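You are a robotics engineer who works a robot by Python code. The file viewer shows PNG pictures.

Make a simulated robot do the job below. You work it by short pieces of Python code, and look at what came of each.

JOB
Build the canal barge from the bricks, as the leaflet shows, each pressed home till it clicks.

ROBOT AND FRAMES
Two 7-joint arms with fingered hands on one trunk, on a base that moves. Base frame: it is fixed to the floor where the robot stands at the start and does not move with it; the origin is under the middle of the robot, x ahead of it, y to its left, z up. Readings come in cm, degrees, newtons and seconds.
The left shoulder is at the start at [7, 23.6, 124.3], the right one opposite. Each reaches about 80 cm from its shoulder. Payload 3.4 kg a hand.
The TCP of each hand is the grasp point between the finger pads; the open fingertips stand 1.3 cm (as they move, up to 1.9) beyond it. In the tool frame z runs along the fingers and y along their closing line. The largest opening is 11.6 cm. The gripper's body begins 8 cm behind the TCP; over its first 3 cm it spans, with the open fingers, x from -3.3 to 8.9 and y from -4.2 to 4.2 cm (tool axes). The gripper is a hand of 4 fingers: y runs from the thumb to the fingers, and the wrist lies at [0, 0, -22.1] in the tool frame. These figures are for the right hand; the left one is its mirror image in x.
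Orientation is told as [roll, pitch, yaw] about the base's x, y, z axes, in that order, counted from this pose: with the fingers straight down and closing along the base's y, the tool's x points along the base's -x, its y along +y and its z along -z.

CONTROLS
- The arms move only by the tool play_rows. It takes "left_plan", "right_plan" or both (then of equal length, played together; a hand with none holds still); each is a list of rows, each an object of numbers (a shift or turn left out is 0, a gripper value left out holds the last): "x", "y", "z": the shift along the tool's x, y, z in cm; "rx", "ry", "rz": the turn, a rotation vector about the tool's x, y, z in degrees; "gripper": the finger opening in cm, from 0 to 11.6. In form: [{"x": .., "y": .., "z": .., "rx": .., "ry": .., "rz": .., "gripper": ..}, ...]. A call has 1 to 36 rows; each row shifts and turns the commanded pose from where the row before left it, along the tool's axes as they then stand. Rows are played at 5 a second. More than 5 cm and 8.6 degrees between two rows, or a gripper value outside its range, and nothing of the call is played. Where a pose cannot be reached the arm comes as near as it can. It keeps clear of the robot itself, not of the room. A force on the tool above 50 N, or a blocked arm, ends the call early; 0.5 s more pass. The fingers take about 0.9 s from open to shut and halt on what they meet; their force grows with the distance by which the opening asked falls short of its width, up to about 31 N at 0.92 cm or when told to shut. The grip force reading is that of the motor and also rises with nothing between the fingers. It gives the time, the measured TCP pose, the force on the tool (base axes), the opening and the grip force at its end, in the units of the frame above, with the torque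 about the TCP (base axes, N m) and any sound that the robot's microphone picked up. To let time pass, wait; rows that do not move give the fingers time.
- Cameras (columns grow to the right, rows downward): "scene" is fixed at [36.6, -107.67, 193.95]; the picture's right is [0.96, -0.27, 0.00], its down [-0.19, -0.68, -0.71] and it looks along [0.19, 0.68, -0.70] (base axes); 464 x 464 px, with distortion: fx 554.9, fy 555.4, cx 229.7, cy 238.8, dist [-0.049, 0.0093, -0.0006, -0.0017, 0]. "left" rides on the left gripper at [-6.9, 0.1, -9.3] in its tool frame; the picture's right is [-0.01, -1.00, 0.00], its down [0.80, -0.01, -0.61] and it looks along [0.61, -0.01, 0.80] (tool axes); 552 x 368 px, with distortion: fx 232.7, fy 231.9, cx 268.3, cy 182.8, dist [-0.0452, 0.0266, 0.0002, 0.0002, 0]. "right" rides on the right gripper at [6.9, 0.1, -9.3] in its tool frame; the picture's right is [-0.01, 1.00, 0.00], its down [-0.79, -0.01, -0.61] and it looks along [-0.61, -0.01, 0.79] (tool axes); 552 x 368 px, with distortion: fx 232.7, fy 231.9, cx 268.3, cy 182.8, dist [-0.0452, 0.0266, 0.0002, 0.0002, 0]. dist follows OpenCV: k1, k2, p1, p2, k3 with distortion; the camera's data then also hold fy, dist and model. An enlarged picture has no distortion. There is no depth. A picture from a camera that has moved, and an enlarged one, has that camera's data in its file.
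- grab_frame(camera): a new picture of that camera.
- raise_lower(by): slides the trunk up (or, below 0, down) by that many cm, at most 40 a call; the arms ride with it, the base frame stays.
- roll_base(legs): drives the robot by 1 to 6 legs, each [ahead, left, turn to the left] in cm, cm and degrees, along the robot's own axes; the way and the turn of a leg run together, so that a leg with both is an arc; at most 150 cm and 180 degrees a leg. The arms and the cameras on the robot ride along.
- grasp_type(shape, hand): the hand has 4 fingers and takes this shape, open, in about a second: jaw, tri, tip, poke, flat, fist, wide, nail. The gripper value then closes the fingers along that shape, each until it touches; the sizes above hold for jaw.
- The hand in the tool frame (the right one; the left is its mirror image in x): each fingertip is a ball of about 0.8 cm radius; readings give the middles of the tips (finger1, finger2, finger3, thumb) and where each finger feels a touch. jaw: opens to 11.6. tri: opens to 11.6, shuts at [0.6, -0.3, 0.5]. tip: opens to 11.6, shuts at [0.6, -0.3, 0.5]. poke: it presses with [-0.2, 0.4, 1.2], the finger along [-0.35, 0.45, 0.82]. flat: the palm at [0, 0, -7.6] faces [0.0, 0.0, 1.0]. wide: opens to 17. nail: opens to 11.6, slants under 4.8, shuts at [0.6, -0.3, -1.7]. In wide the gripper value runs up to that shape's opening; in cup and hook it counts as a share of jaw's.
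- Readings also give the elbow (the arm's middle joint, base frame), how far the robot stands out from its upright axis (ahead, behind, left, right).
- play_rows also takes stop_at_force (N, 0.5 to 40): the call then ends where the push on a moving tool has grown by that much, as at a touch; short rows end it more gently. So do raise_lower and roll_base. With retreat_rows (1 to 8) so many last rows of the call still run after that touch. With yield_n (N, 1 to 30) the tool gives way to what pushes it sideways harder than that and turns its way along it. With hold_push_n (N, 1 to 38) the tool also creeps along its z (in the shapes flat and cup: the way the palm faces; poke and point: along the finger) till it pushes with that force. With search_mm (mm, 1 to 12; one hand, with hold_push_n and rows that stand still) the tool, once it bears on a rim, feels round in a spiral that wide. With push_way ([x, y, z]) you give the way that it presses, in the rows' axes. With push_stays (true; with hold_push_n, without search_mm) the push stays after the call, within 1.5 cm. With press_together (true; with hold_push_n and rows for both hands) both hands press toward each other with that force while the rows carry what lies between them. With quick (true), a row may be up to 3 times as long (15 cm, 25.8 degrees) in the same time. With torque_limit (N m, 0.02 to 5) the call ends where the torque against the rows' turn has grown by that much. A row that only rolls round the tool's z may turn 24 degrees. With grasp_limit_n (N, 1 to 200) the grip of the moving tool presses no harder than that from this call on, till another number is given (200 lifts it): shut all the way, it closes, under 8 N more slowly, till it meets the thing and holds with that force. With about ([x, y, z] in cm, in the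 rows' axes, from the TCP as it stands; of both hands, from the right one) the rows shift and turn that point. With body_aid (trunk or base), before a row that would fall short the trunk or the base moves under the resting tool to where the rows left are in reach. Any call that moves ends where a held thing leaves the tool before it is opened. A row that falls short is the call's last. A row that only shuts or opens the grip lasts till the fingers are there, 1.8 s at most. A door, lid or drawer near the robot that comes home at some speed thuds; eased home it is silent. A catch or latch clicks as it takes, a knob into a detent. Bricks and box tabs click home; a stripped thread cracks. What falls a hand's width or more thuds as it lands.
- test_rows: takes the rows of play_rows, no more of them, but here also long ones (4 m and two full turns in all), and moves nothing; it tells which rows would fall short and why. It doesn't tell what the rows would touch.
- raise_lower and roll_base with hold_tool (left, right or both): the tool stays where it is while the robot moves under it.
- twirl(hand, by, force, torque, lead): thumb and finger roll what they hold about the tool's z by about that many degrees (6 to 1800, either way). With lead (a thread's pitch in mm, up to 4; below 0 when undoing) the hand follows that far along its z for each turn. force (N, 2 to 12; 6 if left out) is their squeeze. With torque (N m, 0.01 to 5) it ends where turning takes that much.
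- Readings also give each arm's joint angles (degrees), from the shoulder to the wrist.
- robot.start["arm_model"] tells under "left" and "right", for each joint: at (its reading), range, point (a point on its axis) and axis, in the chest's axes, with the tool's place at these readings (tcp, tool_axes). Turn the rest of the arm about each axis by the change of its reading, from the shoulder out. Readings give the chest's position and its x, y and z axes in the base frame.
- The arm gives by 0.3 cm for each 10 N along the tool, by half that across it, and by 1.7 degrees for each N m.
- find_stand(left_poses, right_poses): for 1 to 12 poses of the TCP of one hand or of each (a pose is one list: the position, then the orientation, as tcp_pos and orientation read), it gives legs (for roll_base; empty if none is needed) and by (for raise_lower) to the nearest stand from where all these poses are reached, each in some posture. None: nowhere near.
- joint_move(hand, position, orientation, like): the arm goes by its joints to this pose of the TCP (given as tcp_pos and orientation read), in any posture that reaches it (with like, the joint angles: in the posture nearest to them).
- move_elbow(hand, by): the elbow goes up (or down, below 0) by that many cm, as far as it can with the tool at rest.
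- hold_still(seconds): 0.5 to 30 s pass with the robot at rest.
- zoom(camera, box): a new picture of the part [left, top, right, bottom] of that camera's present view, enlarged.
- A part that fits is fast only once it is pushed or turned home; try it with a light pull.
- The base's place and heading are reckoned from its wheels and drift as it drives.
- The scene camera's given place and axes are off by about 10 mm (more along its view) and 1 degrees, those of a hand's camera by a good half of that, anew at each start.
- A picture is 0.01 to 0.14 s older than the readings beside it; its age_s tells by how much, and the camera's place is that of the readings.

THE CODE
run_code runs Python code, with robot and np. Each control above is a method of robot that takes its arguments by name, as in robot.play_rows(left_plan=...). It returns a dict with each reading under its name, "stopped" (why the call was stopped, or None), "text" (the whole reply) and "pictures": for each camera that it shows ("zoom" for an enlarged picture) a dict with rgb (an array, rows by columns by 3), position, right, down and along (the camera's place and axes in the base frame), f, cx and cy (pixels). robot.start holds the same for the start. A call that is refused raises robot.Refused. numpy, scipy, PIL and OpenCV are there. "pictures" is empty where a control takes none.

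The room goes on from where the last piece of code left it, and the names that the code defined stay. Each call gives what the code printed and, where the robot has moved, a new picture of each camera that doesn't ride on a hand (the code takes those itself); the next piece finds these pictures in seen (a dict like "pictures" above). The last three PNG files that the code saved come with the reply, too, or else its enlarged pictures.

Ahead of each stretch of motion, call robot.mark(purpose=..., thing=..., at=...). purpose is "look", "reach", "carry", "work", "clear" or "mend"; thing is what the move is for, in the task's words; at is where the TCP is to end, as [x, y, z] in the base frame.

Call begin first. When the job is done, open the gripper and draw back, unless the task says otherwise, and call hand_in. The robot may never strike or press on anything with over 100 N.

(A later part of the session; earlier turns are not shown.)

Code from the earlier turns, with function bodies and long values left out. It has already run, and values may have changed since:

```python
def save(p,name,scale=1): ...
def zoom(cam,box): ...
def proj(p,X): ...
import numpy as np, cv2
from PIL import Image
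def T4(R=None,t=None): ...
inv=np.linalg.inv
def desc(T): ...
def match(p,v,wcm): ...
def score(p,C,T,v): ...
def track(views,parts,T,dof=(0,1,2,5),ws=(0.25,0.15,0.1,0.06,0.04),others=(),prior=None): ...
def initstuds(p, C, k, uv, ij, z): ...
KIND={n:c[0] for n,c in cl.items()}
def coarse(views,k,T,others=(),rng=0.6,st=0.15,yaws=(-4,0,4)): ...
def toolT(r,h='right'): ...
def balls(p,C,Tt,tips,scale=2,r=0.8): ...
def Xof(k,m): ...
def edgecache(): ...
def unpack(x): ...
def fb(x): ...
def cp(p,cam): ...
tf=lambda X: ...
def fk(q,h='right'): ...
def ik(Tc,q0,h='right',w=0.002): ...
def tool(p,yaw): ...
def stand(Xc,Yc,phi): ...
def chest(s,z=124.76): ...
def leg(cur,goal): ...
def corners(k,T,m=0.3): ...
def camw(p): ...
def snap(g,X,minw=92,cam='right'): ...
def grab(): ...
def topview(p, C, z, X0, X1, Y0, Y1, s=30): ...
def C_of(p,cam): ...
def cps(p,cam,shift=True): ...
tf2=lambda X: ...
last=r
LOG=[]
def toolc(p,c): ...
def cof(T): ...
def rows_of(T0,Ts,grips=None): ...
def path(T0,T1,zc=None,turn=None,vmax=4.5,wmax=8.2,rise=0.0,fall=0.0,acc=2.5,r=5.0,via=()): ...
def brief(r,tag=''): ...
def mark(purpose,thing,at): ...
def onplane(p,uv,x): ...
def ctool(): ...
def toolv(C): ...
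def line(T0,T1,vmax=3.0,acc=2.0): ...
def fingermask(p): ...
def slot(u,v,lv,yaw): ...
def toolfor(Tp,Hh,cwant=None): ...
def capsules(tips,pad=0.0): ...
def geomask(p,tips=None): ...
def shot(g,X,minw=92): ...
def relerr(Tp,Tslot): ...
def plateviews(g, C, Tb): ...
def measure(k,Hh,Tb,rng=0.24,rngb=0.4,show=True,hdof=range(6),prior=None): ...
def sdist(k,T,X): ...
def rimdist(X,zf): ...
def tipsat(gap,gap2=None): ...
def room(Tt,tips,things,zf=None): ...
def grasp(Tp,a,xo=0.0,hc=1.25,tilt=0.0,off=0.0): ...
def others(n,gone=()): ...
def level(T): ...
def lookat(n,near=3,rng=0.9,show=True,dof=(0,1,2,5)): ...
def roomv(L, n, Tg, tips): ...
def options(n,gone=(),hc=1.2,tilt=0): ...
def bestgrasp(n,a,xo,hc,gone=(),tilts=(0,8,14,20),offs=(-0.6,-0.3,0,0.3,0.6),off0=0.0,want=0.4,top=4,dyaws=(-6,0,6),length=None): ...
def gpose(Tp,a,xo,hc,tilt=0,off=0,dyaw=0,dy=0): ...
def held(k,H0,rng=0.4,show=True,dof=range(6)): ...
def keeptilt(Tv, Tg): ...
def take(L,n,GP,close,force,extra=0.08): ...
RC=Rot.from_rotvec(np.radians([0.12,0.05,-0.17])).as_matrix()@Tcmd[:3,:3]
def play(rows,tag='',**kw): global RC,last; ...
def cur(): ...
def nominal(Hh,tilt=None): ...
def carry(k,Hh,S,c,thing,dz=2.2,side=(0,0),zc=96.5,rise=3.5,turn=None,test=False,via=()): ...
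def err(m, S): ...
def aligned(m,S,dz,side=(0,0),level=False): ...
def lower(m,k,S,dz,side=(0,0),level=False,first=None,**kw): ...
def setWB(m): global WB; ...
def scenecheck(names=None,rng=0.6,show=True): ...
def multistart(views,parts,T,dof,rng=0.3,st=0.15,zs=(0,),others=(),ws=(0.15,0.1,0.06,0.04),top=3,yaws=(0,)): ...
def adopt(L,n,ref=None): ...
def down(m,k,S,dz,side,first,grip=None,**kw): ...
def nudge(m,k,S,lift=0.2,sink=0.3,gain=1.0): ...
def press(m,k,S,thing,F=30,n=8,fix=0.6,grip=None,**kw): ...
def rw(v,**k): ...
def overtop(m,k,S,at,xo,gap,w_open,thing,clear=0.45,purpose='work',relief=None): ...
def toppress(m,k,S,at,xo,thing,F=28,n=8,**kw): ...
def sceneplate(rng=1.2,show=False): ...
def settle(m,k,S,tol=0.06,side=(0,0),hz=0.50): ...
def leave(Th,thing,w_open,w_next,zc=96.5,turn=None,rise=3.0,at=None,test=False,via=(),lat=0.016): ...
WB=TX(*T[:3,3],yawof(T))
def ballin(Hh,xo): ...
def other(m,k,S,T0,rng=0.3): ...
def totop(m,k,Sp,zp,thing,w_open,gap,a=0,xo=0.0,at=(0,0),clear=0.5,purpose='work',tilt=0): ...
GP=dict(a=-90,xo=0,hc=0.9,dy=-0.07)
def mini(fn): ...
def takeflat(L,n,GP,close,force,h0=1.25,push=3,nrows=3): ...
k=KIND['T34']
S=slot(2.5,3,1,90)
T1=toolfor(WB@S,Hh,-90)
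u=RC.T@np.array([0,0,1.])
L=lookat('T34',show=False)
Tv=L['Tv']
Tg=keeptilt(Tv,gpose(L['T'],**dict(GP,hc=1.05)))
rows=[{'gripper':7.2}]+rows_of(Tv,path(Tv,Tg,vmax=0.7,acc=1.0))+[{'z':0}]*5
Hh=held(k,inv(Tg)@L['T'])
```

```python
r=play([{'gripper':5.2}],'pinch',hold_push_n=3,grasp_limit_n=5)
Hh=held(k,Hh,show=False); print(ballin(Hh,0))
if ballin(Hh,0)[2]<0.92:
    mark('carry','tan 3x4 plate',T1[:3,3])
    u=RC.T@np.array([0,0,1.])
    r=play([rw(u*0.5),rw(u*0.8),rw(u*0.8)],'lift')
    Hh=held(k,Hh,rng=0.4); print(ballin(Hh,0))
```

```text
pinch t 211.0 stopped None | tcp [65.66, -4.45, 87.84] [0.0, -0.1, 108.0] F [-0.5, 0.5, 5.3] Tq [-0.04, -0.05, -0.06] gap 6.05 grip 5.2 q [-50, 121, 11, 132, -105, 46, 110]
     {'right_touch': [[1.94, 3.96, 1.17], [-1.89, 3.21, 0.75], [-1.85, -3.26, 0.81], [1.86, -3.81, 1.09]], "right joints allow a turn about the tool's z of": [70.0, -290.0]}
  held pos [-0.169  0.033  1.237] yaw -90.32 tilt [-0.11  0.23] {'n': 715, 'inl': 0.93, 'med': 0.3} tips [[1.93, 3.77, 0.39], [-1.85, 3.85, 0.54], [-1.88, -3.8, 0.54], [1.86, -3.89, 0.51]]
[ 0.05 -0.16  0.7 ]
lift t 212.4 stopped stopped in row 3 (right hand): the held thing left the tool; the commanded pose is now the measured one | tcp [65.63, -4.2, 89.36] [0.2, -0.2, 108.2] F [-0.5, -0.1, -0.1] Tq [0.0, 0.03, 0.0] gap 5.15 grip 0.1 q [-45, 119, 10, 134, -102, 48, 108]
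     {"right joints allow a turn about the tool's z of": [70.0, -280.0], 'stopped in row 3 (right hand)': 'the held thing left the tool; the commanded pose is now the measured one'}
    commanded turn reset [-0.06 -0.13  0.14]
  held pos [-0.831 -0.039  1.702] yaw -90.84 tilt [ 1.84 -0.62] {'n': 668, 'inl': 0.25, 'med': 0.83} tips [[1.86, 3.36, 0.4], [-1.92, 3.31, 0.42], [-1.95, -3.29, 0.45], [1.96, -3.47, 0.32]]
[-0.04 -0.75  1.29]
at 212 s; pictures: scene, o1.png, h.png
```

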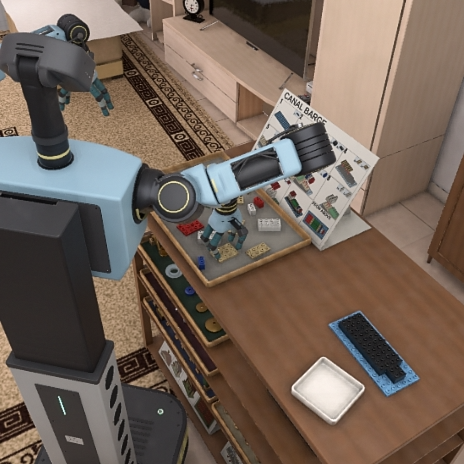

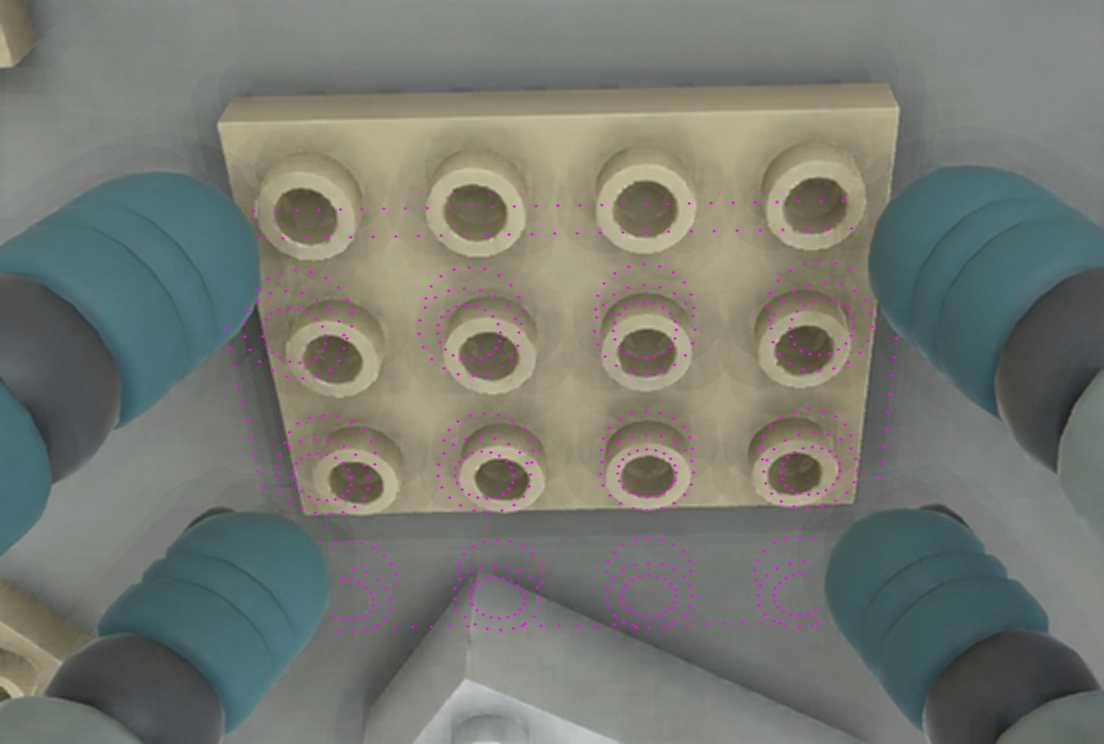

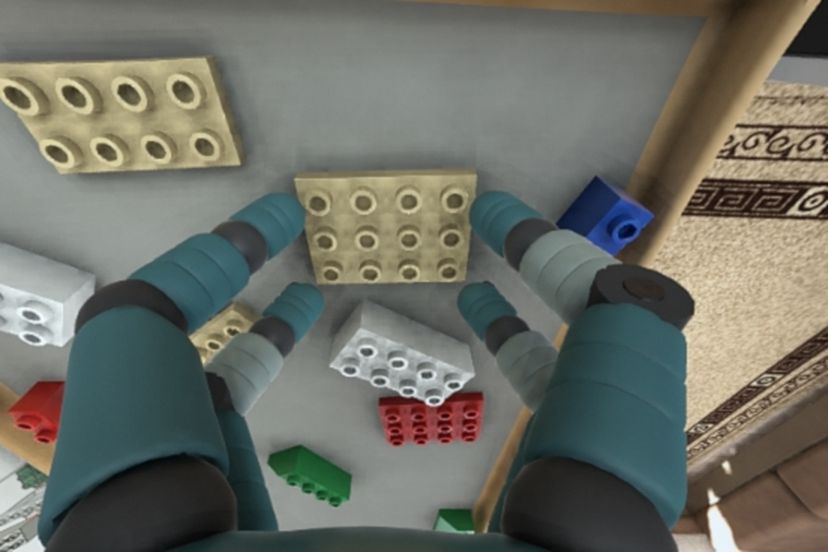

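```python
L=lookat('T34',show=False); Tv=L['Tv']
Tg=keeptilt(Tv,gpose(L['T'],**dict(GP,hc=0.85,off=0.0)))
mark('mend','tan 3x4 plate',Tg[:3,3])
r=play([{'gripper':6.9}]+rows_of(Tv,path(Tv,Tg,vmax=0.7,acc=1.0)),'down'); r=play([{'z':0}]*5,'to floor',hold_push_n=10)
Hh=held(k,inv(Tg)@L['T']); print(ballin(Hh,0))
```

```text
T34 in tool pos [-0.119 -0.039  2.813] yaw -90.67 tilt [-0.21  0.25] moved [ 0.19  0.31 -0.11] 1.17 {'n': 739, 'inl': 0.91, 'med': 0.31}
down t 214.4 stopped None | tcp [65.72, -4.22, 87.74] [0.2, -0.3, 108.9] F [-0.1, 0.0, 0.5] Tq [0.01, 0.0, 0.0] gap 6.73 grip 0.1 q [-50, 120, 11, 132, -105, 46, 109]
     {"right joints allow a turn about the tool's z of": [70.0, -290.0]}
to floor t 215.7 stopped None | tcp [65.57, -4.21, 87.85] [0.1, -0.1, 108.8] F [0.6, -0.7, 11.5] Tq [-0.07, -0.1, -0.03] gap 6.95 grip 0.1 q [-50, 121, 12, 132, -105, 46, 109]
     {'right_mean force': [0.24, -0.87, 8.56], 'right_touch': [[1.88, 4.61, 1.34], [-1.77, 4.76, 1.24], None, [1.91, -4.65, 1.33]], "right joints allow a turn about the tool's z of": [70.0, -290.0]}
  held pos [-0.052 -0.02   1.211] yaw -90.11 tilt [-0.2   0.11] {'n': 748, 'inl': 0.93, 'med': 0.3} tips [[1.88, 4.27, 0.59], [-1.88, 4.21, 0.46], [-1.85, -4.25, 0.35], [1.9, -4.25, 0.46]]
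[-0.01 -0.04  0.71]
at 216 s; pictures: scene, o1.png, h.png
```

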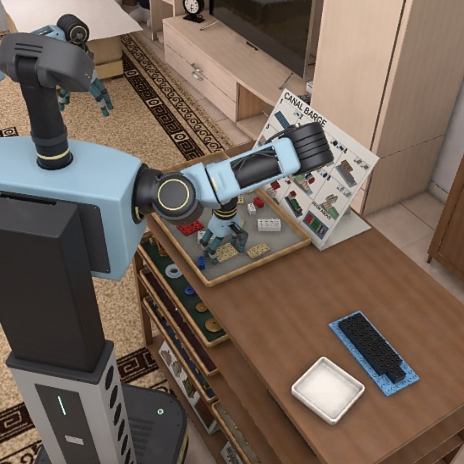

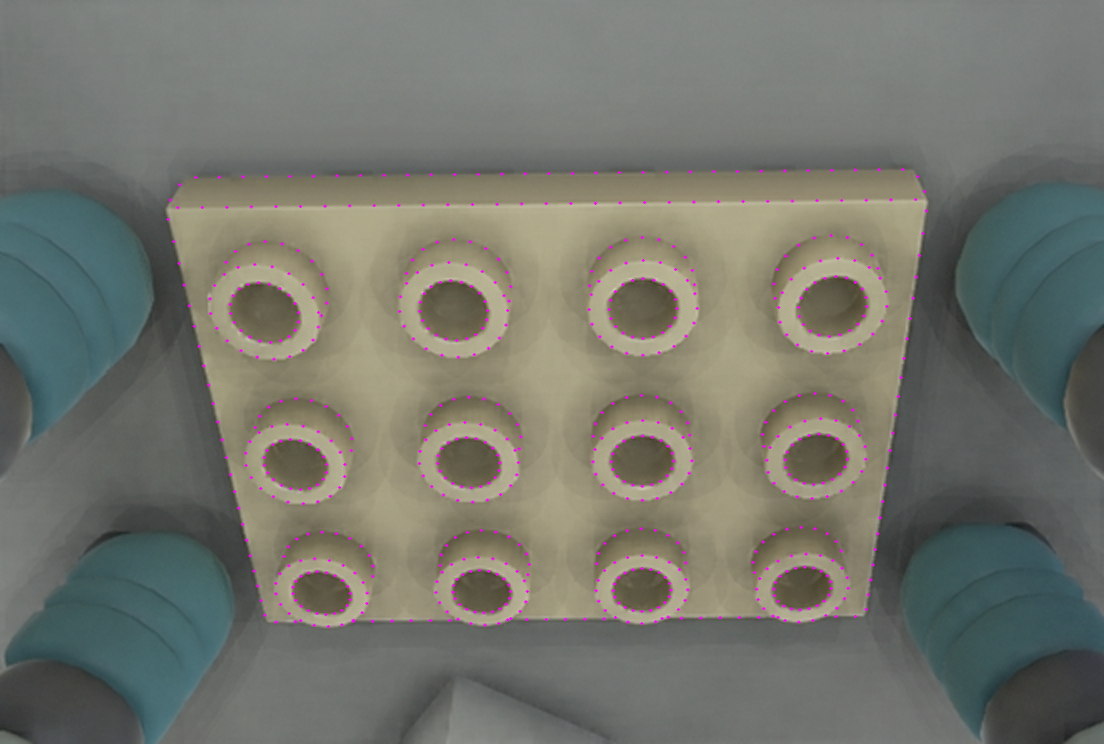

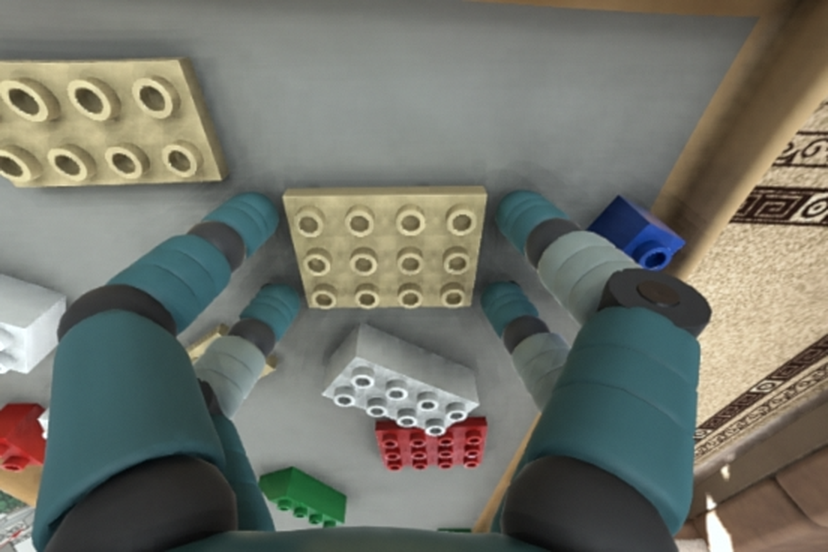

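```python
r=play([{'gripper':4.6},{'z':0}],'pinch',hold_push_n=2,grasp_limit_n=9)
Hh=held(k,Hh,show=False); print(ballin(Hh,0))
```

```text
pinch t 216.7 stopped None | tcp [65.55, -4.07, 87.97] [0.1, -0.4, 108.8] F [-0.5, -0.6, 7.4] Tq [0.01, -0.01, -0.01] gap 5.67 grip 5.1 q [-49, 120, 11, 132, -105, 47, 109]
     {'right_mean force': [0.02, -0.4, 6.04], 'right_touch': [[1.76, 3.1, 0.95], [-1.93, 3.19, 0.92], [-1.76, -3.01, 0.87], [1.93, -3.14, 0.83]], "right joints allow a turn about the tool's z of": [70.0, -290.0]}
  held pos [0.02  0.006 1.409] yaw -91.43 tilt [-0.43  0.23] {'n': 684, 'inl': 0.92, 'med': 0.31} tips [[1.87, 3.53, 0.49], [-1.97, 3.58, 0.5], [-1.87, -3.55, 0.48], [1.91, -3.68, 0.36]]
[0.04 0.05 0.91]
at 217 s; pictures: scene, 492_zoom.png
```

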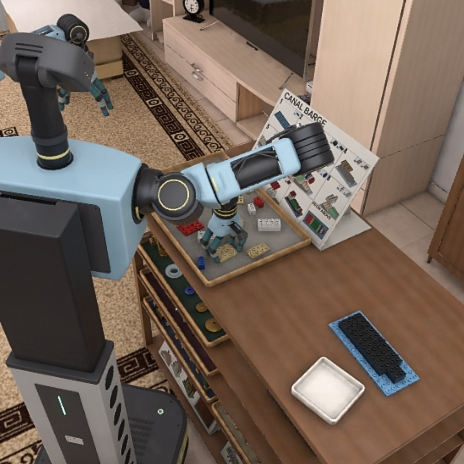

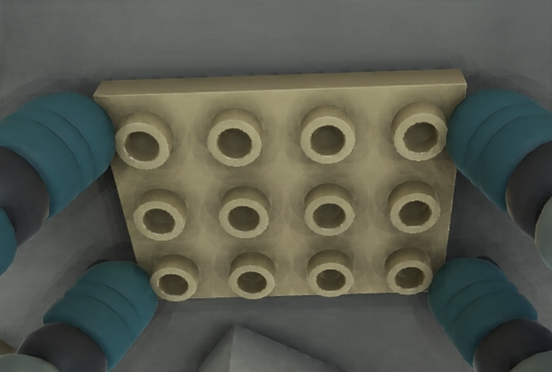

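```python
u=RC.T@np.array([0,0,1.])
mark('mend','tan 3x4 plate',np.array(last['right_tcp_pos'])+[0,0,3])
r=play([dict(rw(u*0.25),gripper=6.9),rw(u*1.2),rw(u*1.4),rw(u*0.6)],'up')
r=robot.grasp_type(shape='nail',hand='right'); last=r; brief(r,'nail'); print(r['right_fingertips'],r['right_shape'])
r=play([{'gripper':7.3},{'z':0}],'narrow'); print(r['right_fingertips'])
g=grab(); save(g,'h.png',2)
```

```text
up t 217.9 stopped None | tcp [65.53, -4.27, 91.14] [0.1, -0.4, 108.8] F [0.0, 0.2, -0.5] Tq [-0.01, 0.02, -0.04] gap 6.82 grip 0.0 q [-39, 118, 8, 136, -99, 51, 105]
     {"right joints allow a turn about the tool's z of": [70.0, -280.0]}
nail t 218.8 stopped None | tcp [65.52, -4.26, 91.13] [0.2, -0.4, 108.8] F [0.0, 0.1, 0.7] Tq [-0.01, 0.0, -0.01] gap 11.42 grip 0.1 q [-40, 118, 8, 136, -99, 51, 105]
[[1.85, 6.54, 0.51], [-1.86, 6.55, 0.48], [-1.87, -6.45, 0.55], [1.88, -6.46, 0.51]] nail
narrow t 220.4 stopped None | tcp [65.52, -4.26, 91.13] [0.2, -0.4, 108.8] F [0.0, -1.1, 1.8] Tq [0.01, -0.02, 0.03] gap 7.44 grip 0.3 q [-40, 118, 8, 136, -99, 51, 105]
     {'right_mean force': [0.03, 0.23, -0.01], "right joints allow a turn about the tool's z of": [70.0, -280.0]}
[[1.95, 4.35, 0.51], [-1.86, 4.48, 0.51], [-1.89, -4.38, 0.53], [1.83, -4.51, 0.53]]
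at 220 s; pictures: scene, h.png
```

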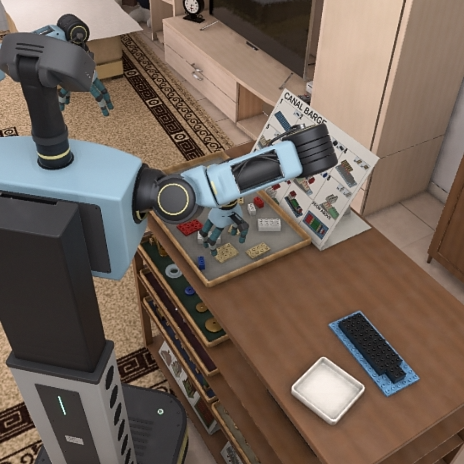

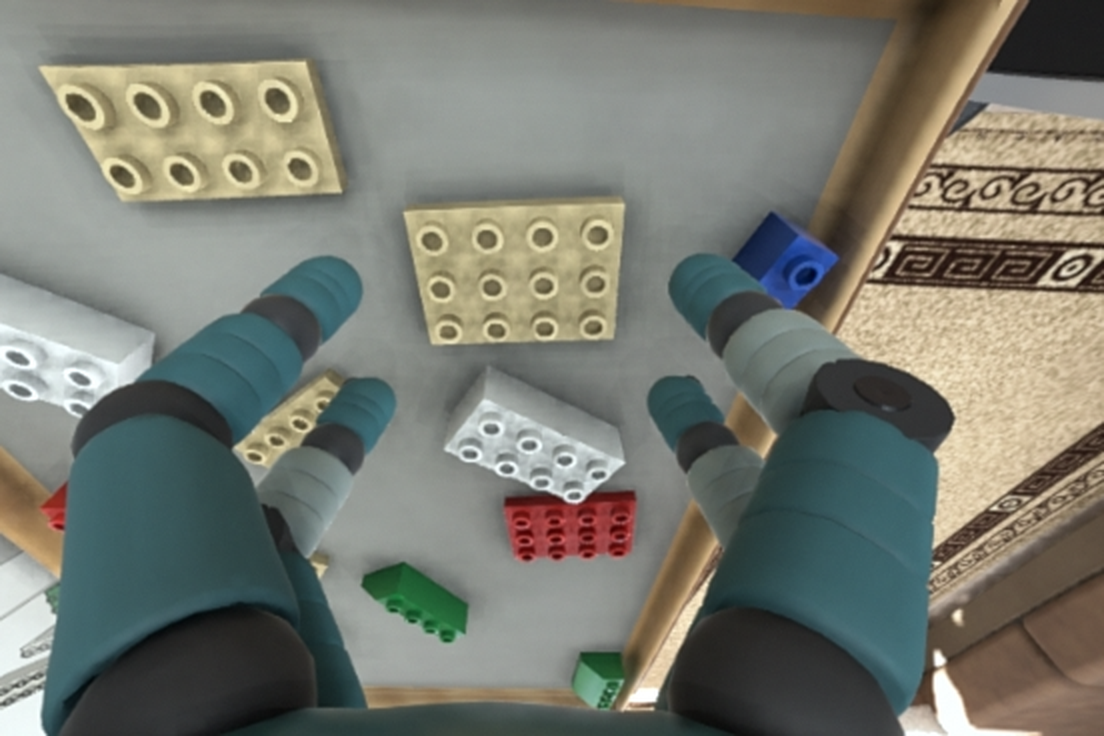

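```python
ims=[]
for gp in (5.7,4.7):
    r=play([{'gripper':gp}],'narrow'); print(r['right_fingertips'])
    g=grab(); ims.append(g['rgb'])
Image.fromarray(np.vstack(ims)).resize((1104,1472),Image.BICUBIC).save('h.png')
```

```text
narrow t 221.8 stopped None | tcp [65.52, -4.26, 91.13] [0.2, -0.4, 108.8] F [0.6, -0.6, 0.0] Tq [0.01, -0.01, -0.02] gap 5.85 grip 0.0 q [-40, 118, 8, 136, -99, 51, 105]
     {'right_mean force': [-0.05, -0.24, -0.17], "right joints allow a turn about the tool's z of": [70.0, -280.0]}
[[1.9, 3.27, -0.71], [-1.92, 3.27, -0.78], [-1.9, -3.36, -0.73], [1.89, -3.47, -0.68]]
narrow t 222.8 stopped None | tcp [65.52, -4.26, 91.13] [0.2, -0.4, 108.8] F [0.0, 0.0, -1.1] Tq [0.0, -0.03, 0.01] gap 3.28 grip 0.0 q [-40, 118, 8, 136, -99, 51, 105]
     {'right_mean force': [0.39, 0.31, 0.02], "right joints allow a turn about the tool's z of": [70.0, -280.0]}
[[1.87, 2.19, -1.51], [-2.0, 2.25, -1.56], [-1.88, -2.2, -1.5], [1.9, -2.43, -1.51]]
at 223 s; pictures: scene, h.png
```

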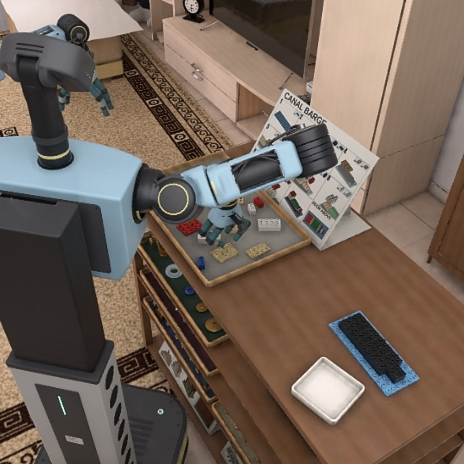

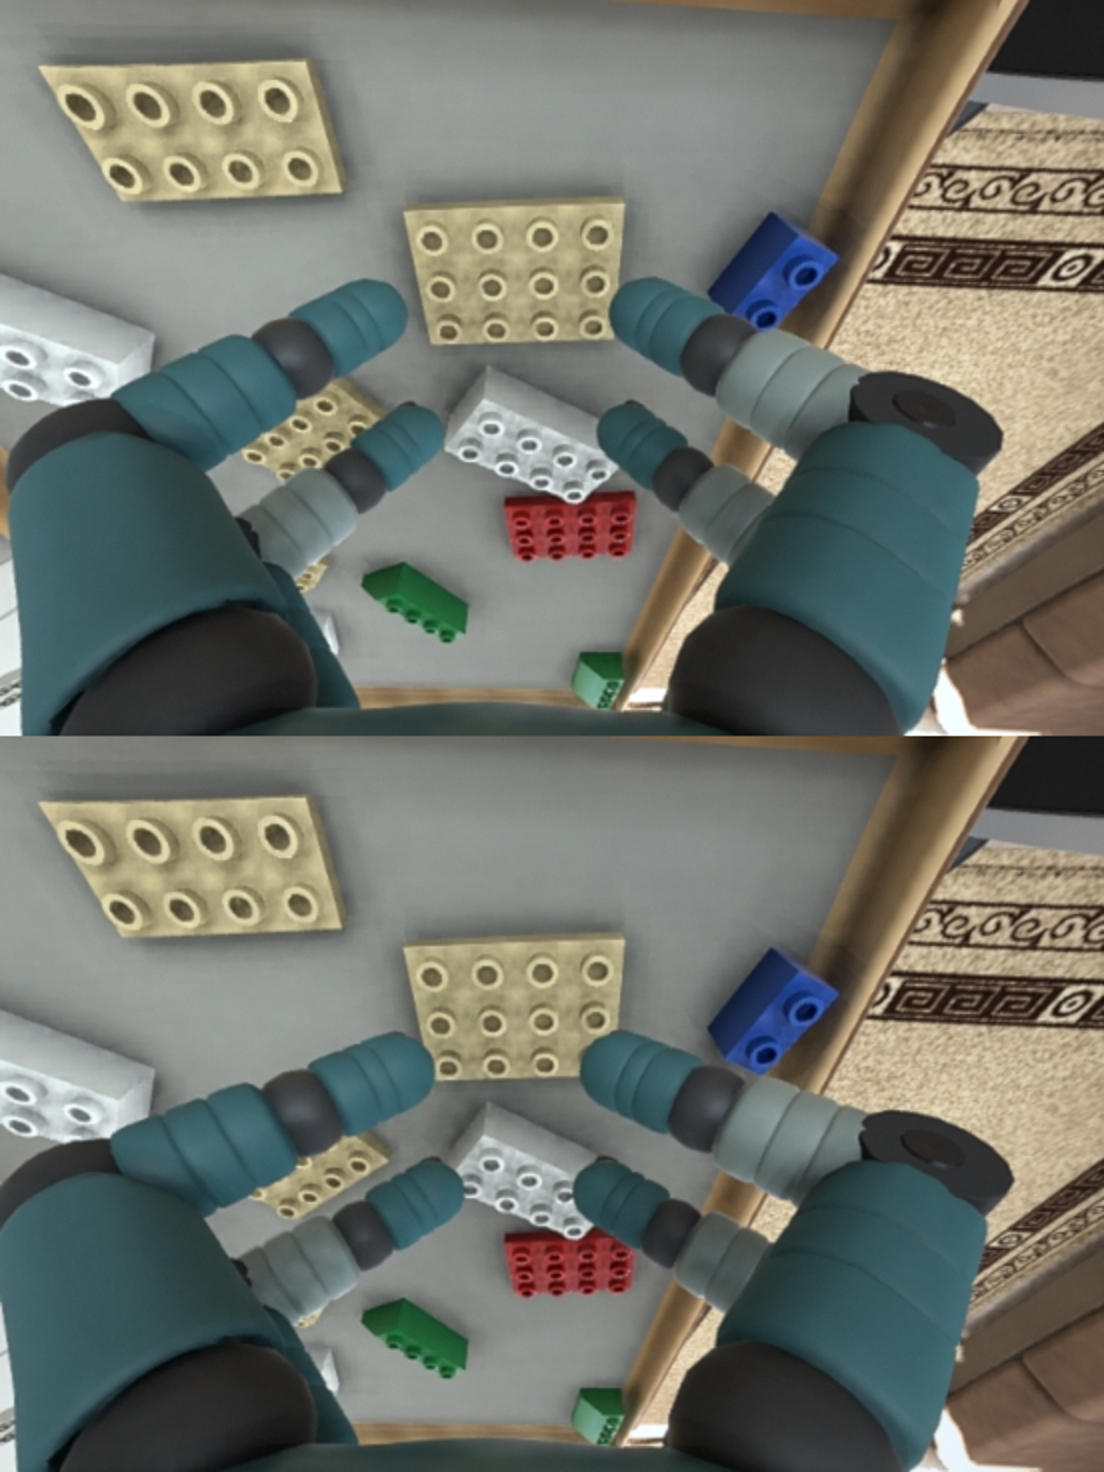

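```python
p1=zoom('right',[170,150,262,242]); p2=zoom('right',[270,150,362,242])
print(type(p1), p1['rgb'].shape)
a=np.hstack([p1['rgb'],p2['rgb']]).astype(float); a=(255*(a/255)**0.7).astype(np.uint8)
Image.fromarray(a).resize((a.shape[1]*2,a.shape[0]*2),Image.BICUBIC).save('h.png')
r=robot.grab_frame(camera='scene'); print({k_:v for k_,v in r.items() if k_.startswith('right')})
C=camw(r['pictures']['right']) if 'right' in r['pictures'] else None
sp=r['pictures']['scene']; uv=proj(sp,np.array(last['right_tcp_pos'])); print(uv)
uv=np.ravel(uv); p3=zoom('scene',[int(uv[0])-40,int(uv[1])-50,int(uv[0])+40,int(uv[1])+30]); save(p3,'s.png',2)
```

```text
<class 'dict'> (372, 552, 3)
{}
[[228.08168505 229.92107202]]
at 223 s; pictures: s.png
```

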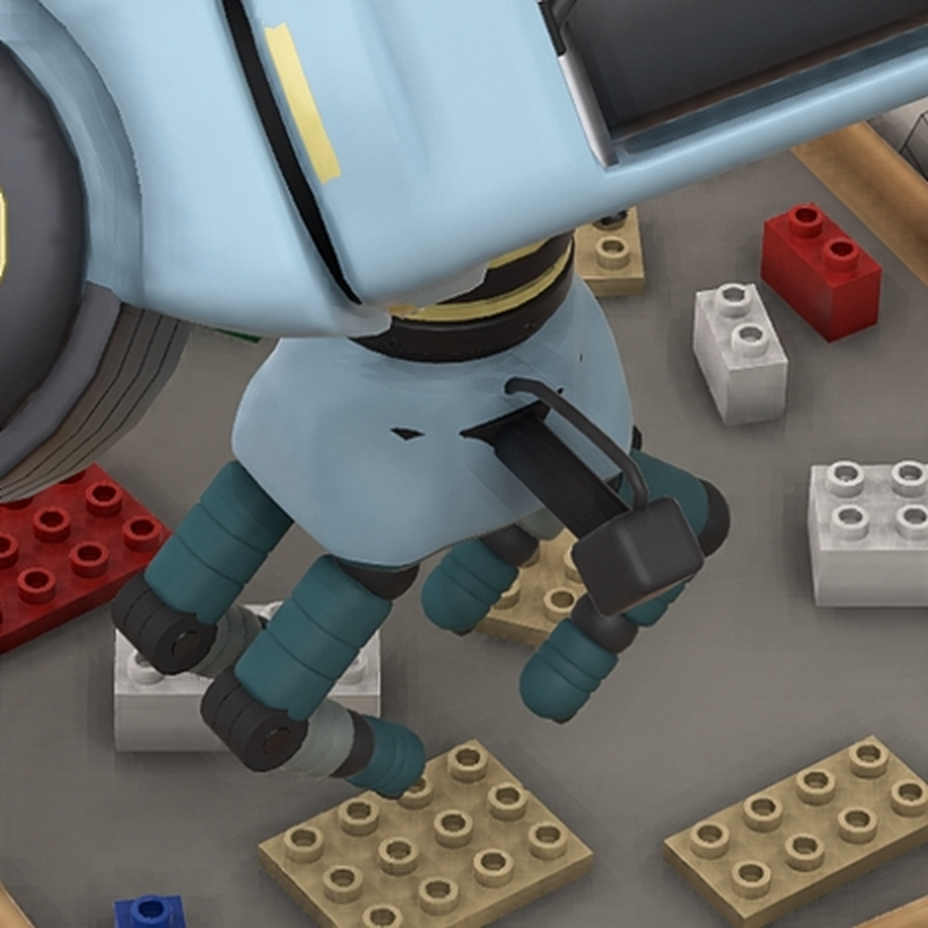

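View /

```text
1.9G	/
644K	/bin
4.0K	/bin/[
4.0K	/bin/arch
4.0K	/bin/awk
4.0K	/bin/b2sum
4.0K	/bin/base32
4.0K	/bin/base64
4.0K	/bin/basename
4.0K	/bin/basenc
4.0K	/bin/bash
4.0K	/bin/bashbug
4.0K	/bin/cat
4.0K	/bin/chcon
4.0K	/bin/chgrp
4.0K	/bin/chmod
4.0K	/bin/chown
4.0K	/bin/chroot
4.0K	/bin/cksum
4.0K	/bin/cmp
4.0K	/bin/comm
4.0K	/bin/convert
4.0K	/bin/coreutils
4.0K	/bin/cp
4.0K	/bin/csplit
4.0K	/bin/cut
4.0K	/bin/date
4.0K	/bin/dd
4.0K	/bin/df
4.0K	/bin/diff
4.0K	/bin/diff3
4.0K	/bin/dir
4.0K	/bin/dircolors
4.0K	/bin/dirname
4.0K	/bin/du
4.0K	/bin/echo
4.0K	/bin/egrep
4.0K	/bin/env
4.0K	/bin/expand
4.0K	/bin/expr
4.0K	/bin/factor
4.0K	/bin/false
4.0K	/bin/fgrep
4.0K	/bin/find
4.0K	/bin/fmt
4.0K	/bin/fold
4.0K	/bin/free
4.0K	/bin/gawk
4.0K	/bin/grep
4.0K	/bin/groups
4.0K	/bin/gunzip
4.0K	/bin/gzexe
4.0K	/bin/gzip
4.0K	/bin/head
4.0K	/bin/hostid
4.0K	/bin/hugetop
4.0K	/bin/id
4.0K	/bin/install
4.0K	/bin/join
4.0K	/bin/kill
4.0K	/bin/less
4.0K	/bin/lesskey
4.0K	/bin/link
4.0K	/bin/ln
4.0K	/bin/logname
4.0K	/bin/ls
4.0K	/bin/md5sum
4.0K	/bin/mkdir
4.0K	/bin/mkfifo
4.0K	/bin/mknod
4.0K	/bin/mktemp
4.0K	/bin/mv
4.0K	/bin/nice
4.0K	/bin/nl
4.0K	/bin/nohup
4.0K	/bin/nproc
4.0K	/bin/numfmt
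4.0K	/bin/od
4.0K	/bin/paste
4.0K	/bin/pathchk
4.0K	/bin/pgrep
4.0K	/bin/pidof
4.0K	/bin/pidwait
4.0K	/bin/pinky
4.0K	/bin/pkill
4.0K	/bin/pmap
4.0K	/bin/pr
4.0K	/bin/printenv
4.0K	/bin/printf
4.0K	/bin/ps
4.0K	/bin/ptx
4.0K	/bin/pwd
4.0K	/bin/pwdx
4.0K	/bin/python
4.0K	/bin/python3
4.0K	/bin/readlink
4.0K	/bin/realpath
4.0K	/bin/rm
4.0K	/bin/rmdir
4.0K	/bin/runcon
4.0K	/bin/sdiff
4.0K	/bin/sed
4.0K	/bin/seq
4.0K	/bin/sh
4.0K	/bin/sha1sum
4.0K	/bin/sha224sum
4.0K	/bin/sha256sum
4.0K	/bin/sha384sum
4.0K	/bin/sha512sum
4.0K	/bin/shred
4.0K	/bin/shuf
4.0K	/bin/slabtop
4.0K	/bin/sleep
4.0K	/bin/sort
4.0K	/bin/split
4.0K	/bin/stat
4.0K	/bin/stdbuf
4.0K	/bin/stty
4.0K	/bin/sum
4.0K	/bin/sync
4.0K	/bin/sysctl
4.0K	/bin/tac
4.0K	/bin/tail
4.0K	/bin/tar
4.0K	/bin/tee
4.0K	/bin/test
4.0K	/bin/timeout
4.0K	/bin/tload
4.0K	/bin/top
4.0K	/bin/touch
4.0K	/bin/tr
4.0K	/bin/true
4.0K	/bin/truncate
4.0K	/bin/tsort
4.0K	/bin/tty
4.0K	/bin/uname
4.0K	/bin/uncompress
4.0K	/bin/unexpand
4.0K	/bin/uniq
4.0K	/bin/unlink
4.0K	/bin/uptime
4.0K	/bin/users
4.0K	/bin/vdir
4.0K	/bin/vmstat
4.0K	/bin/w
4.0K	/bin/watch
4.0K	/bin/wc
4.0K	/bin/which
4.0K	/bin/who
4.0K	/bin/whoami
4.0K	/bin/xargs
4.0K	/bin/yes
4.0K	/bin/zcat
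4.0K	/bin/zcmp
4.0K	/bin/zdiff
4.0K	/bin/zegrep
4.0K	/bin/zfgrep
4.0K	/bin/zforce
4.0K	/bin/zgrep
4.0K	/bin/zless
4.0K	/bin/zmore
4.0K	/bin/znew
4.0K	/container_info.json
0	/dev
0	/dev/btrfs-control
0	/dev/console
0	/dev/cpu_dma_latency
0	/dev/fd
0	/dev/full
0	/dev/fuse
0	/dev/hwrng
0	/dev/kmsg
0	/dev/kvm
0	/dev/loop-control
0	/dev/loop0
0	/dev/loop1
0	/dev/loop2
0	/dev/loop3
0	/dev/loop4
0	/dev/loop5
0	/dev/loop6
0	/dev/loop7
0	/dev/net
0	/dev/null
0	/dev/ptmx
0	/dev/pts
0	/dev/random
0	/dev/shm
0	/dev/stderr
0	/dev/stdin
0	/dev/stdout
0	/dev/tty
0	/dev/tty0
0	/dev/tty1
0	/dev/tty10
0	/dev/tty11
0	/dev/tty12
0	/dev/tty13
0	/dev/tty14
0	/dev/tty15
0	/dev/tty16
0	/dev/tty17
0	/dev/tty18
0	/dev/tty19
0	/dev/tty2
0	/dev/tty20
0	/dev/tty21
0	/dev/tty22
0	/dev/tty23
0	/dev/tty24
0	/dev/tty25
0	/dev/tty26
0	/dev/tty27
0	/dev/tty28
0	/dev/tty29
0	/dev/tty3
0	/dev/tty30
0	/dev/tty31
0	/dev/tty32
0	/dev/tty33
0	/dev/tty34
0	/dev/tty35
0	/dev/tty36
0	/dev/tty37
0	/dev/tty38
0	/dev/tty39
0	/dev/tty4
0	/dev/tty40
0	/dev/tty41
0	/dev/tty42
0	/dev/tty43
0	/dev/tty44
0	/dev/tty45
0	/dev/tty46
0	/dev/tty47
0	/dev/tty48
0	/dev/tty49
0	/dev/tty5
0	/dev/tty50
0	/dev/tty51
0	/dev/tty52
0	/dev/tty53
0	/dev/tty54
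0	/dev/tty55
0	/dev/tty56
0	/dev/tty57
0	/dev/tty58
0	/dev/tty59
0	/dev/tty6
0	/dev/tty60
0	/dev/tty61
0	/dev/tty62
0	/dev/tty63
0	/dev/tty7
0	/dev/tty8
0	/dev/tty9
0	/dev/ttyS0
0	/dev/urandom
0	/dev/userfaultfd
0	/dev/vcs
0	/dev/vcs1
0	/dev/vcsa
0	/dev/vcsa1
0	/dev/vcsu
0	/dev/vcsu1
0	/dev/vda
0	/dev/vdb
0	/dev/vga_arbiter
0	/dev/vsock
0	/dev/zero
0	/dev/zram0
524K	/etc
4.0K	/etc/group
4.0K	/etc/hostname
4.0K	/etc/hosts
4.0K	/etc/ld-nix.so.preload
4.0K	/etc/ld.so.preload
4.0K	/etc/nsswitch.conf
4.0K	/etc/passwd
4.0K	/etc/profile.d
4.0K	/etc/protocols
4.0K	/etc/resolv.conf
4.0K	/etc/services
476K	/etc/ssl
12K	/home
4.0K	/home/agent
4.0K	/home/setup
4.0K	/include
44K	/include/gawkapi.h
32K	/lib
4.0K	/lib/bash
4.0K	/lib/gawk
4.0K	/lib/libguard.so
4.0K	/lib/libproc2.la
4.0K	/lib/libproc2.so
4.0K	/lib/libproc2.so.1
4.0K	/lib/libproc2.so.1.0.2
8.0K	/lib64
4.0K	/lib64/ld-linux-x86-64.so.2
28K	/libexec
4.0K	/libexec/awk
4.0K	/libexec/coreutils
4.0K	/libexec/frcode
4.0K	/libexec/less-osc8-open
4.0K	/libexec/lessecho
4.0K	/libexec/rmt
12K	/lost+found
337M	/mnt
337M	/mnt/sandboxing
1.2G	/nix
4.0K	/old_root
136M	/opt
0	/proc
4.0K	/root
4.0K	/sbin
36K	/sbin/free
40K	/sbin/hugetop
32K	/sbin/kill
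56K	/sbin/pgrep
28K	/sbin/pidof
56K	/sbin/pidwait
56K	/sbin/pkill
44K	/sbin/pmap
180K	/sbin/ps
24K	/sbin/pwdx
36K	/sbin/slabtop
36K	/sbin/sysctl
28K	/sbin/tload
172K	/sbin/top
24K	/sbin/uptime
48K	/sbin/vmstat
40K	/sbin/w
56K	/sbin/watch
1.8M	/share
4.0K	/share/awk
1.5M	/share/locale
308K	/share/man
0	/sys
0	/sys/block
0	/sys/bus
0	/sys/class
0	/sys/dev
0	/sys/devices
0	/sys/firmware
0	/sys/fs
0	/sys/kernel
0	/sys/module
0	/sys/power
4.0K	/tmp
24K	/usr
4.0K	/usr/bin
16K	/usr/local
8.0K	/var
4.0K	/var/tmp
269M	/workdir
4.0K	/workdir/pics
269M	/workdir/runs
```

```python
import os; print(os.getcwd())
Image.fromarray(a).save('nails.png')
p4=zoom('scene',[int(uv[0])-14,int(uv[1])-6,int(uv[0])+18,int(uv[1])+26]); save(p4,'s2.png',2)
```

```text
/workdir/runs/start0
at 223 s; pictures: nails.png, s2.png
```

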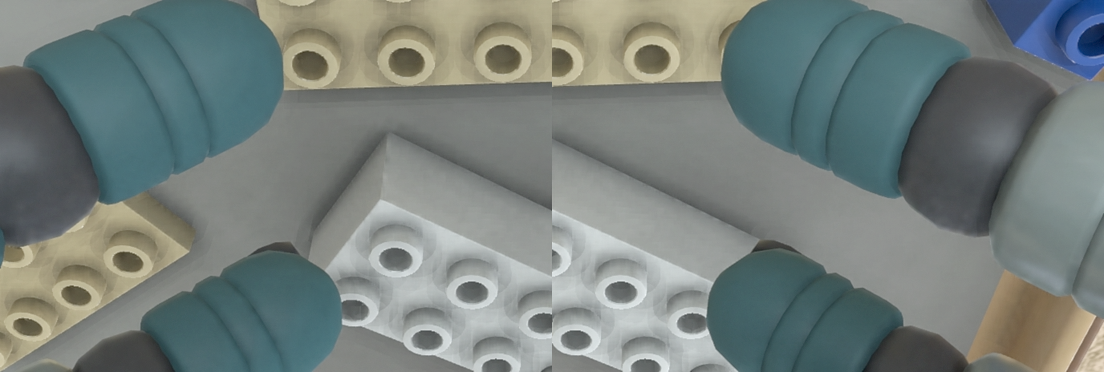

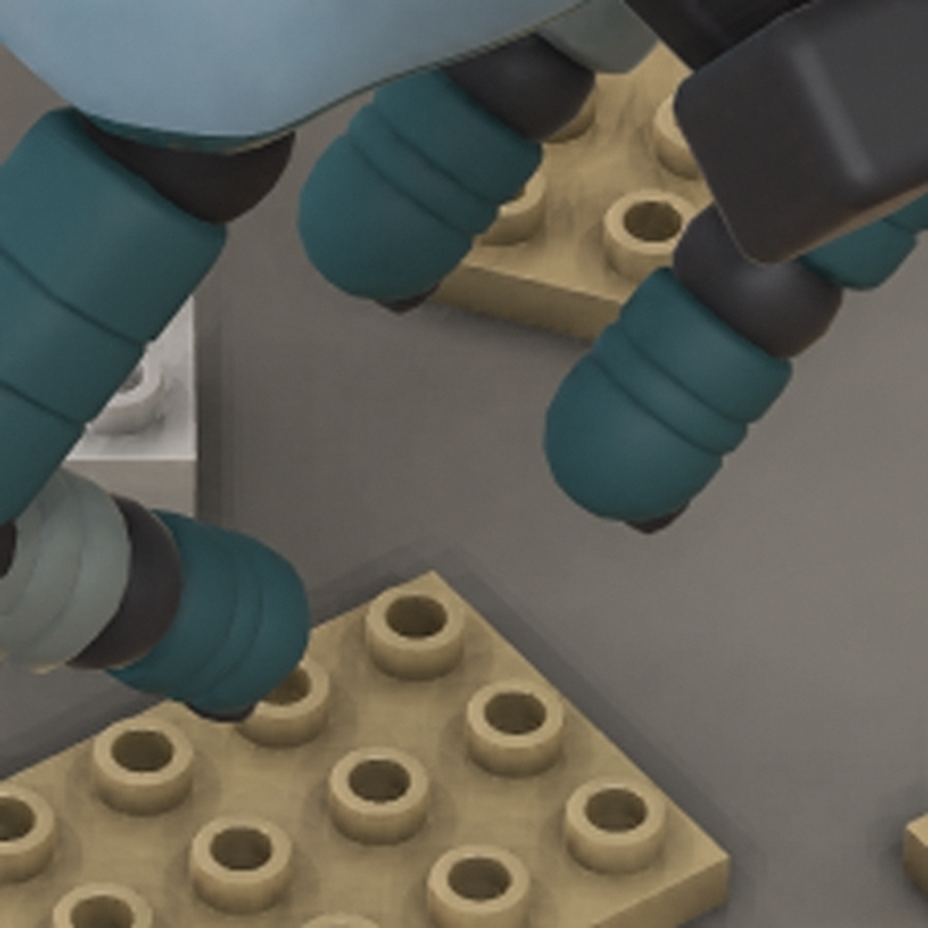

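```python
for tag,rows,kw,r in LOG:
    if r.get('right_touch') is not None:
        t=[(np.array(a)-np.array(b)) for a,b in zip(r['right_touch'],r['right_fingertips']) if a is not None]
        tp=[b for a,b in zip(r['right_touch'],r['right_fingertips']) if a is not None]
        if not t: continue
        inward=np.mean([-np.sign(b[1])*d[1] for d,b in zip(t,tp)]); dz=np.mean([d[2] for d in t])
        print(r['time_s'],tag[:12].ljust(12),len(t),'y%.2f z%.2f'%(np.mean([abs(b[1]) for b in tp]),np.mean([b[2] for b in tp])),'touch in %.2f dn %.2f'%(inward,dz),'Fz',r['right_contact_force'][2],'grip',r['right_grip_force'],'gap',r['right_finger_gap'],{k_:v for k_,v in kw.items() if k_!='push_way'},str(r.get('heard',''))[:12])
```

```text
17.5 close        4 y1.86 z0.41 touch in 0.31 dn -0.00 Fz 0.8 grip 9.6 gap 2.47 {'grasp_limit_n': 10} 
22.7 carry        4 y1.83 z0.41 touch in 0.32 dn -0.05 Fz 0.2 grip 9.6 gap 2.29 {} 
23.8 align        4 y1.83 z0.41 touch in 0.27 dn -0.01 Fz -1.2 grip 9.3 gap 2.29 {} 
24.5 align        4 y1.83 z0.41 touch in 0.27 dn -0.02 Fz 0.3 grip 9.4 gap 2.29 {} 
41.6 press        4 y1.83 z0.41 touch in 0.32 dn -0.01 Fz -0.5 grip 9.4 gap 2.26 {'hold_push_n': 15, 'search_mm': 2} 
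43.3 press        4 y1.80 z0.39 touch in 0.22 dn -0.03 Fz 18.5 grip 10.1 gap 2.31 {'hold_push_n': 20} 
44.8 press        4 y1.78 z0.39 touch in 0.18 dn 0.03 Fz 29.4 grip 9.3 gap 2.39 {'hold_push_n': 30} click
63.1 carry        2 y3.42 z0.54 touch in 0.22 dn -0.03 Fz 0.6 grip 3.8 gap 4.57 {} 
64.4 lower        2 y3.42 z0.54 touch in 0.22 dn -0.04 Fz -0.8 grip 9.8 gap 4.14 {'grasp_limit_n': 10} 
66.7 press        2 y3.38 z0.46 touch in -0.00 dn 0.28 Fz 29.9 grip 10.0 gap 4.21 {'hold_push_n': 30} 
69.3 regrip       1 y3.93 z0.47 touch in 0.09 dn 0.55 Fz 0.4 grip 0.0 gap 5.39 {'grasp_limit_n': 22} 
71.9 regrip       1 y3.93 z0.47 touch in 0.76 dn 0.01 Fz -0.7 grip 0.2 gap 5.57 {'grasp_limit_n': 22} 
73.1 close        1 y3.93 z0.47 touch in 0.79 dn -0.02 Fz -0.1 grip 0.1 gap 4.21 {'grasp_limit_n': 22} 
74.0 close        2 y3.60 z0.44 touch in 0.45 dn 0.03 Fz 0.3 grip 21.9 gap 3.68 {'grasp_limit_n': 22} 
76.0 press        2 y3.62 z0.42 touch in 0.43 dn 0.01 Fz 28.9 grip 22.1 gap 3.65 {'hold_push_n': 31} click
91.1 carry        2 y3.47 z0.53 touch in 0.33 dn -0.00 Fz -0.2 grip 1.2 gap 4.54 {} 
92.4 lower        2 y3.30 z0.46 touch in 0.14 dn 0.04 Fz 0.5 grip 14.2 gap 3.93 {'grasp_limit_n': 14} 
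93.1 lower        2 y3.30 z0.46 touch in 0.17 dn 0.08 Fz 2.7 grip 14.2 gap 3.93 {} 
94.2 nudge        2 y3.30 z0.46 touch in 0.15 dn 0.07 Fz 0.0 grip 14.2 gap 3.93 {} 
97.4 press        2 y3.33 z0.39 touch in 0.12 dn 0.14 Fz 28.9 grip 19.7 gap 4.01 {'hold_push_n': 31, 'grasp_limit_n': 20} 
98.8 press        2 y3.34 z0.32 touch in 0.01 dn 0.25 Fz 36.8 grip 20.3 gap 4.01 {'hold_push_n': 38} 
104.4 top press    2 y1.40 z0.44 touch in -0.12 dn 0.70 Fz 27.4 grip 0.0 gap 1.45 {'hold_push_n': 28} 
106.0 top press    2 y1.53 z0.51 touch in -0.45 dn 0.49 Fz 33.5 grip 0.0 gap 1.55 {'hold_push_n': 36} click
117.3 take K1      4 y1.85 z0.44 touch in 0.26 dn -0.03 Fz 16.1 grip 9.6 gap 2.38 {'grasp_limit_n': 10} 
123.0 carry        4 y1.82 z0.41 touch in 0.26 dn -0.02 Fz -0.3 grip 9.2 gap 2.28 {} 
125.0 drive        4 y1.82 z0.41 touch in 0.27 dn -0.00 Fz 0.6 grip 9.8 gap 2.28 {} 
126.5 lower        4 y1.82 z0.41 touch in 0.23 dn -0.01 Fz -0.2 grip 9.5 gap 2.28 {} 
127.4 line up      4 y1.82 z0.41 touch in 0.27 dn -0.00 Fz 0.4 grip 9.8 gap 2.28 {} 
128.4 nudge        4 y1.82 z0.41 touch in 0.27 dn -0.03 Fz 0.9 grip 9.6 gap 2.28 {} 
130.7 press        4 y1.73 z0.32 touch in 0.11 dn 0.09 Fz 30.7 grip 9.9 gap 2.43 {'hold_push_n': 34} click
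140.3 take K5      2 y2.00 z0.39 touch in 0.47 dn 0.01 Fz 16.4 grip 3.3 gap 2.74 {'grasp_limit_n': 3} 
145.2 carry        4 y1.93 z0.41 touch in 0.31 dn -0.04 Fz -1.3 grip 3.0 gap 2.54 {} 
146.1 lower        4 y1.93 z0.41 touch in 0.36 dn -0.00 Fz -0.5 grip 2.9 gap 2.54 {} 
150.8 slide in     3 y0.85 z0.37 touch in -0.12 dn 0.95 Fz 7.8 grip 0.3 gap 0.34 {} 
151.7 slide in     3 y0.97 z0.47 touch in -0.10 dn 0.90 Fz 6.0 grip 0.0 gap 0.36 {} 
165.2 take K6      2 y2.09 z0.39 touch in 0.49 dn 0.04 Fz -0.4 grip 8.2 gap 2.46 {'grasp_limit_n': 8} 
172.6 regrip       2 y2.09 z0.39 touch in 0.48 dn 0.04 Fz -0.4 grip 8.3 gap 2.1 {'grasp_limit_n': 8} 
179.8 carry        2 y2.09 z0.39 touch in 0.51 dn -0.00 Fz -0.3 grip 8.3 gap 2.1 {} 
181.0 lower        2 y2.09 z0.39 touch in 0.47 dn -0.02 Fz 0.3 grip 8.5 gap 2.1 {} 
181.8 lower        2 y2.09 z0.39 touch in 0.47 dn 0.01 Fz -0.2 grip 7.9 gap 2.1 {} 
188.3 press        2 y2.09 z0.39 touch in 0.49 dn 0.05 Fz -0.7 grip 16.1 gap 1.9 {'hold_push_n': 22, 'grasp_limit_n': 16} 
191.6 press        2 y2.05 z0.35 touch in 0.43 dn 0.10 Fz 20.9 grip 16.0 gap 1.96 {'hold_push_n': 22} click
198.6 top press    4 y0.89 z0.49 touch in -0.10 dn 0.92 Fz 37.3 grip 0.1 gap 0.26 {'hold_push_n': 36} click
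206.2 pinch T34    4 y3.38 z0.42 touch in 0.44 dn 0.36 Fz 3.8 grip 5.2 gap 5.23 {'hold_push_n': 3, 'grasp_limit_n': 5} 
210.2 to floor     2 y4.42 z0.50 touch in -0.35 dn 0.77 Fz 5.0 grip 0.1 gap 7.14 {'hold_push_n': 4} 
211.0 pinch        4 y3.83 z0.50 touch in 0.27 dn 0.46 Fz 5.3 grip 5.2 gap 6.05 {'hold_push_n': 3, 'grasp_limit_n': 5} 
215.7 to floor     3 y4.24 z0.50 touch in -0.43 dn 0.80 Fz 11.5 grip 0.1 gap 6.95 {'hold_push_n': 10} 
216.7 pinch        4 y3.58 z0.46 touch in 0.47 dn 0.43 Fz 7.4 grip 5.1 gap 5.67 {'hold_push_n': 2, 'grasp_limit_n': 9}
at 223 s; pictures: none, as the robot has not moved
```

```python
L=lookat('T34',show=False); Tv=L['Tv']
Tg=keeptilt(Tv,gpose(L['T'],**dict(GP,hc=0.85,dy=-0.02)))
mark('mend','tan 3x4 plate',Tg[:3,3])
r=robot.grasp_type(shape='jaw',hand='right'); last=r
Ts=path(Tv,Tg,vmax=1.0,acc=1.0); gr=[6.9]*len(Ts)
r=play([{'gripper':6.9}]+rows_of(Tv,Ts),'down'); r=play([{'z':0}]*4,'to floor',hold_push_n=2)
Hh=held(k,inv(Tg)@L['T'],show=False); print(ballin(Hh,0))
```

```text
T34 in tool pos [ 0.073 -0.074  4.486] yaw -91.45 tilt [-0.42  0.34] moved [ 0.24  0.21 -0.11] 2.52 {'n': 660, 'inl': 0.92, 'med': 0.32}
down t 226.6 stopped None | tcp [65.84, -4.23, 87.99] [0.1, -0.4, 110.2] F [-0.1, -0.1, -0.3] Tq [-0.03, 0.01, -0.02] gap 6.94 grip 0.1 q [-49, 119, 11, 132, -105, 47, 107]
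     {"right joints allow a turn about the tool's z of": [70.0, -290.0]}
to floor t 227.8 stopped None | tcp [65.82, -4.22, 87.9] [0.1, -0.4, 110.2] F [0.2, -0.2, -0.1] Tq [0.01, -0.02, 0.02] gap 6.94 grip 0.1 q [-50, 120, 11, 132, -105, 47, 107]
     {'right_mean force': [-0.07, -0.05, -0.13], "right joints allow a turn about the tool's z of": [70.0, -290.0]}
  held pos [-0.067  0.132  1.284] yaw -90.07 tilt [-0.43  0.26] {'n': 745, 'inl': 0.93, 'med': 0.3} tips [[1.88, 4.18, 0.51], [-1.91, 4.15, 0.51], [-1.86, -4.21, 0.47], [1.78, -4.22, 0.49]]
[ 0.16 -0.02  0.75]
at 228 s; pictures: scene, 510_zoom.png, 515_zoom.png
```

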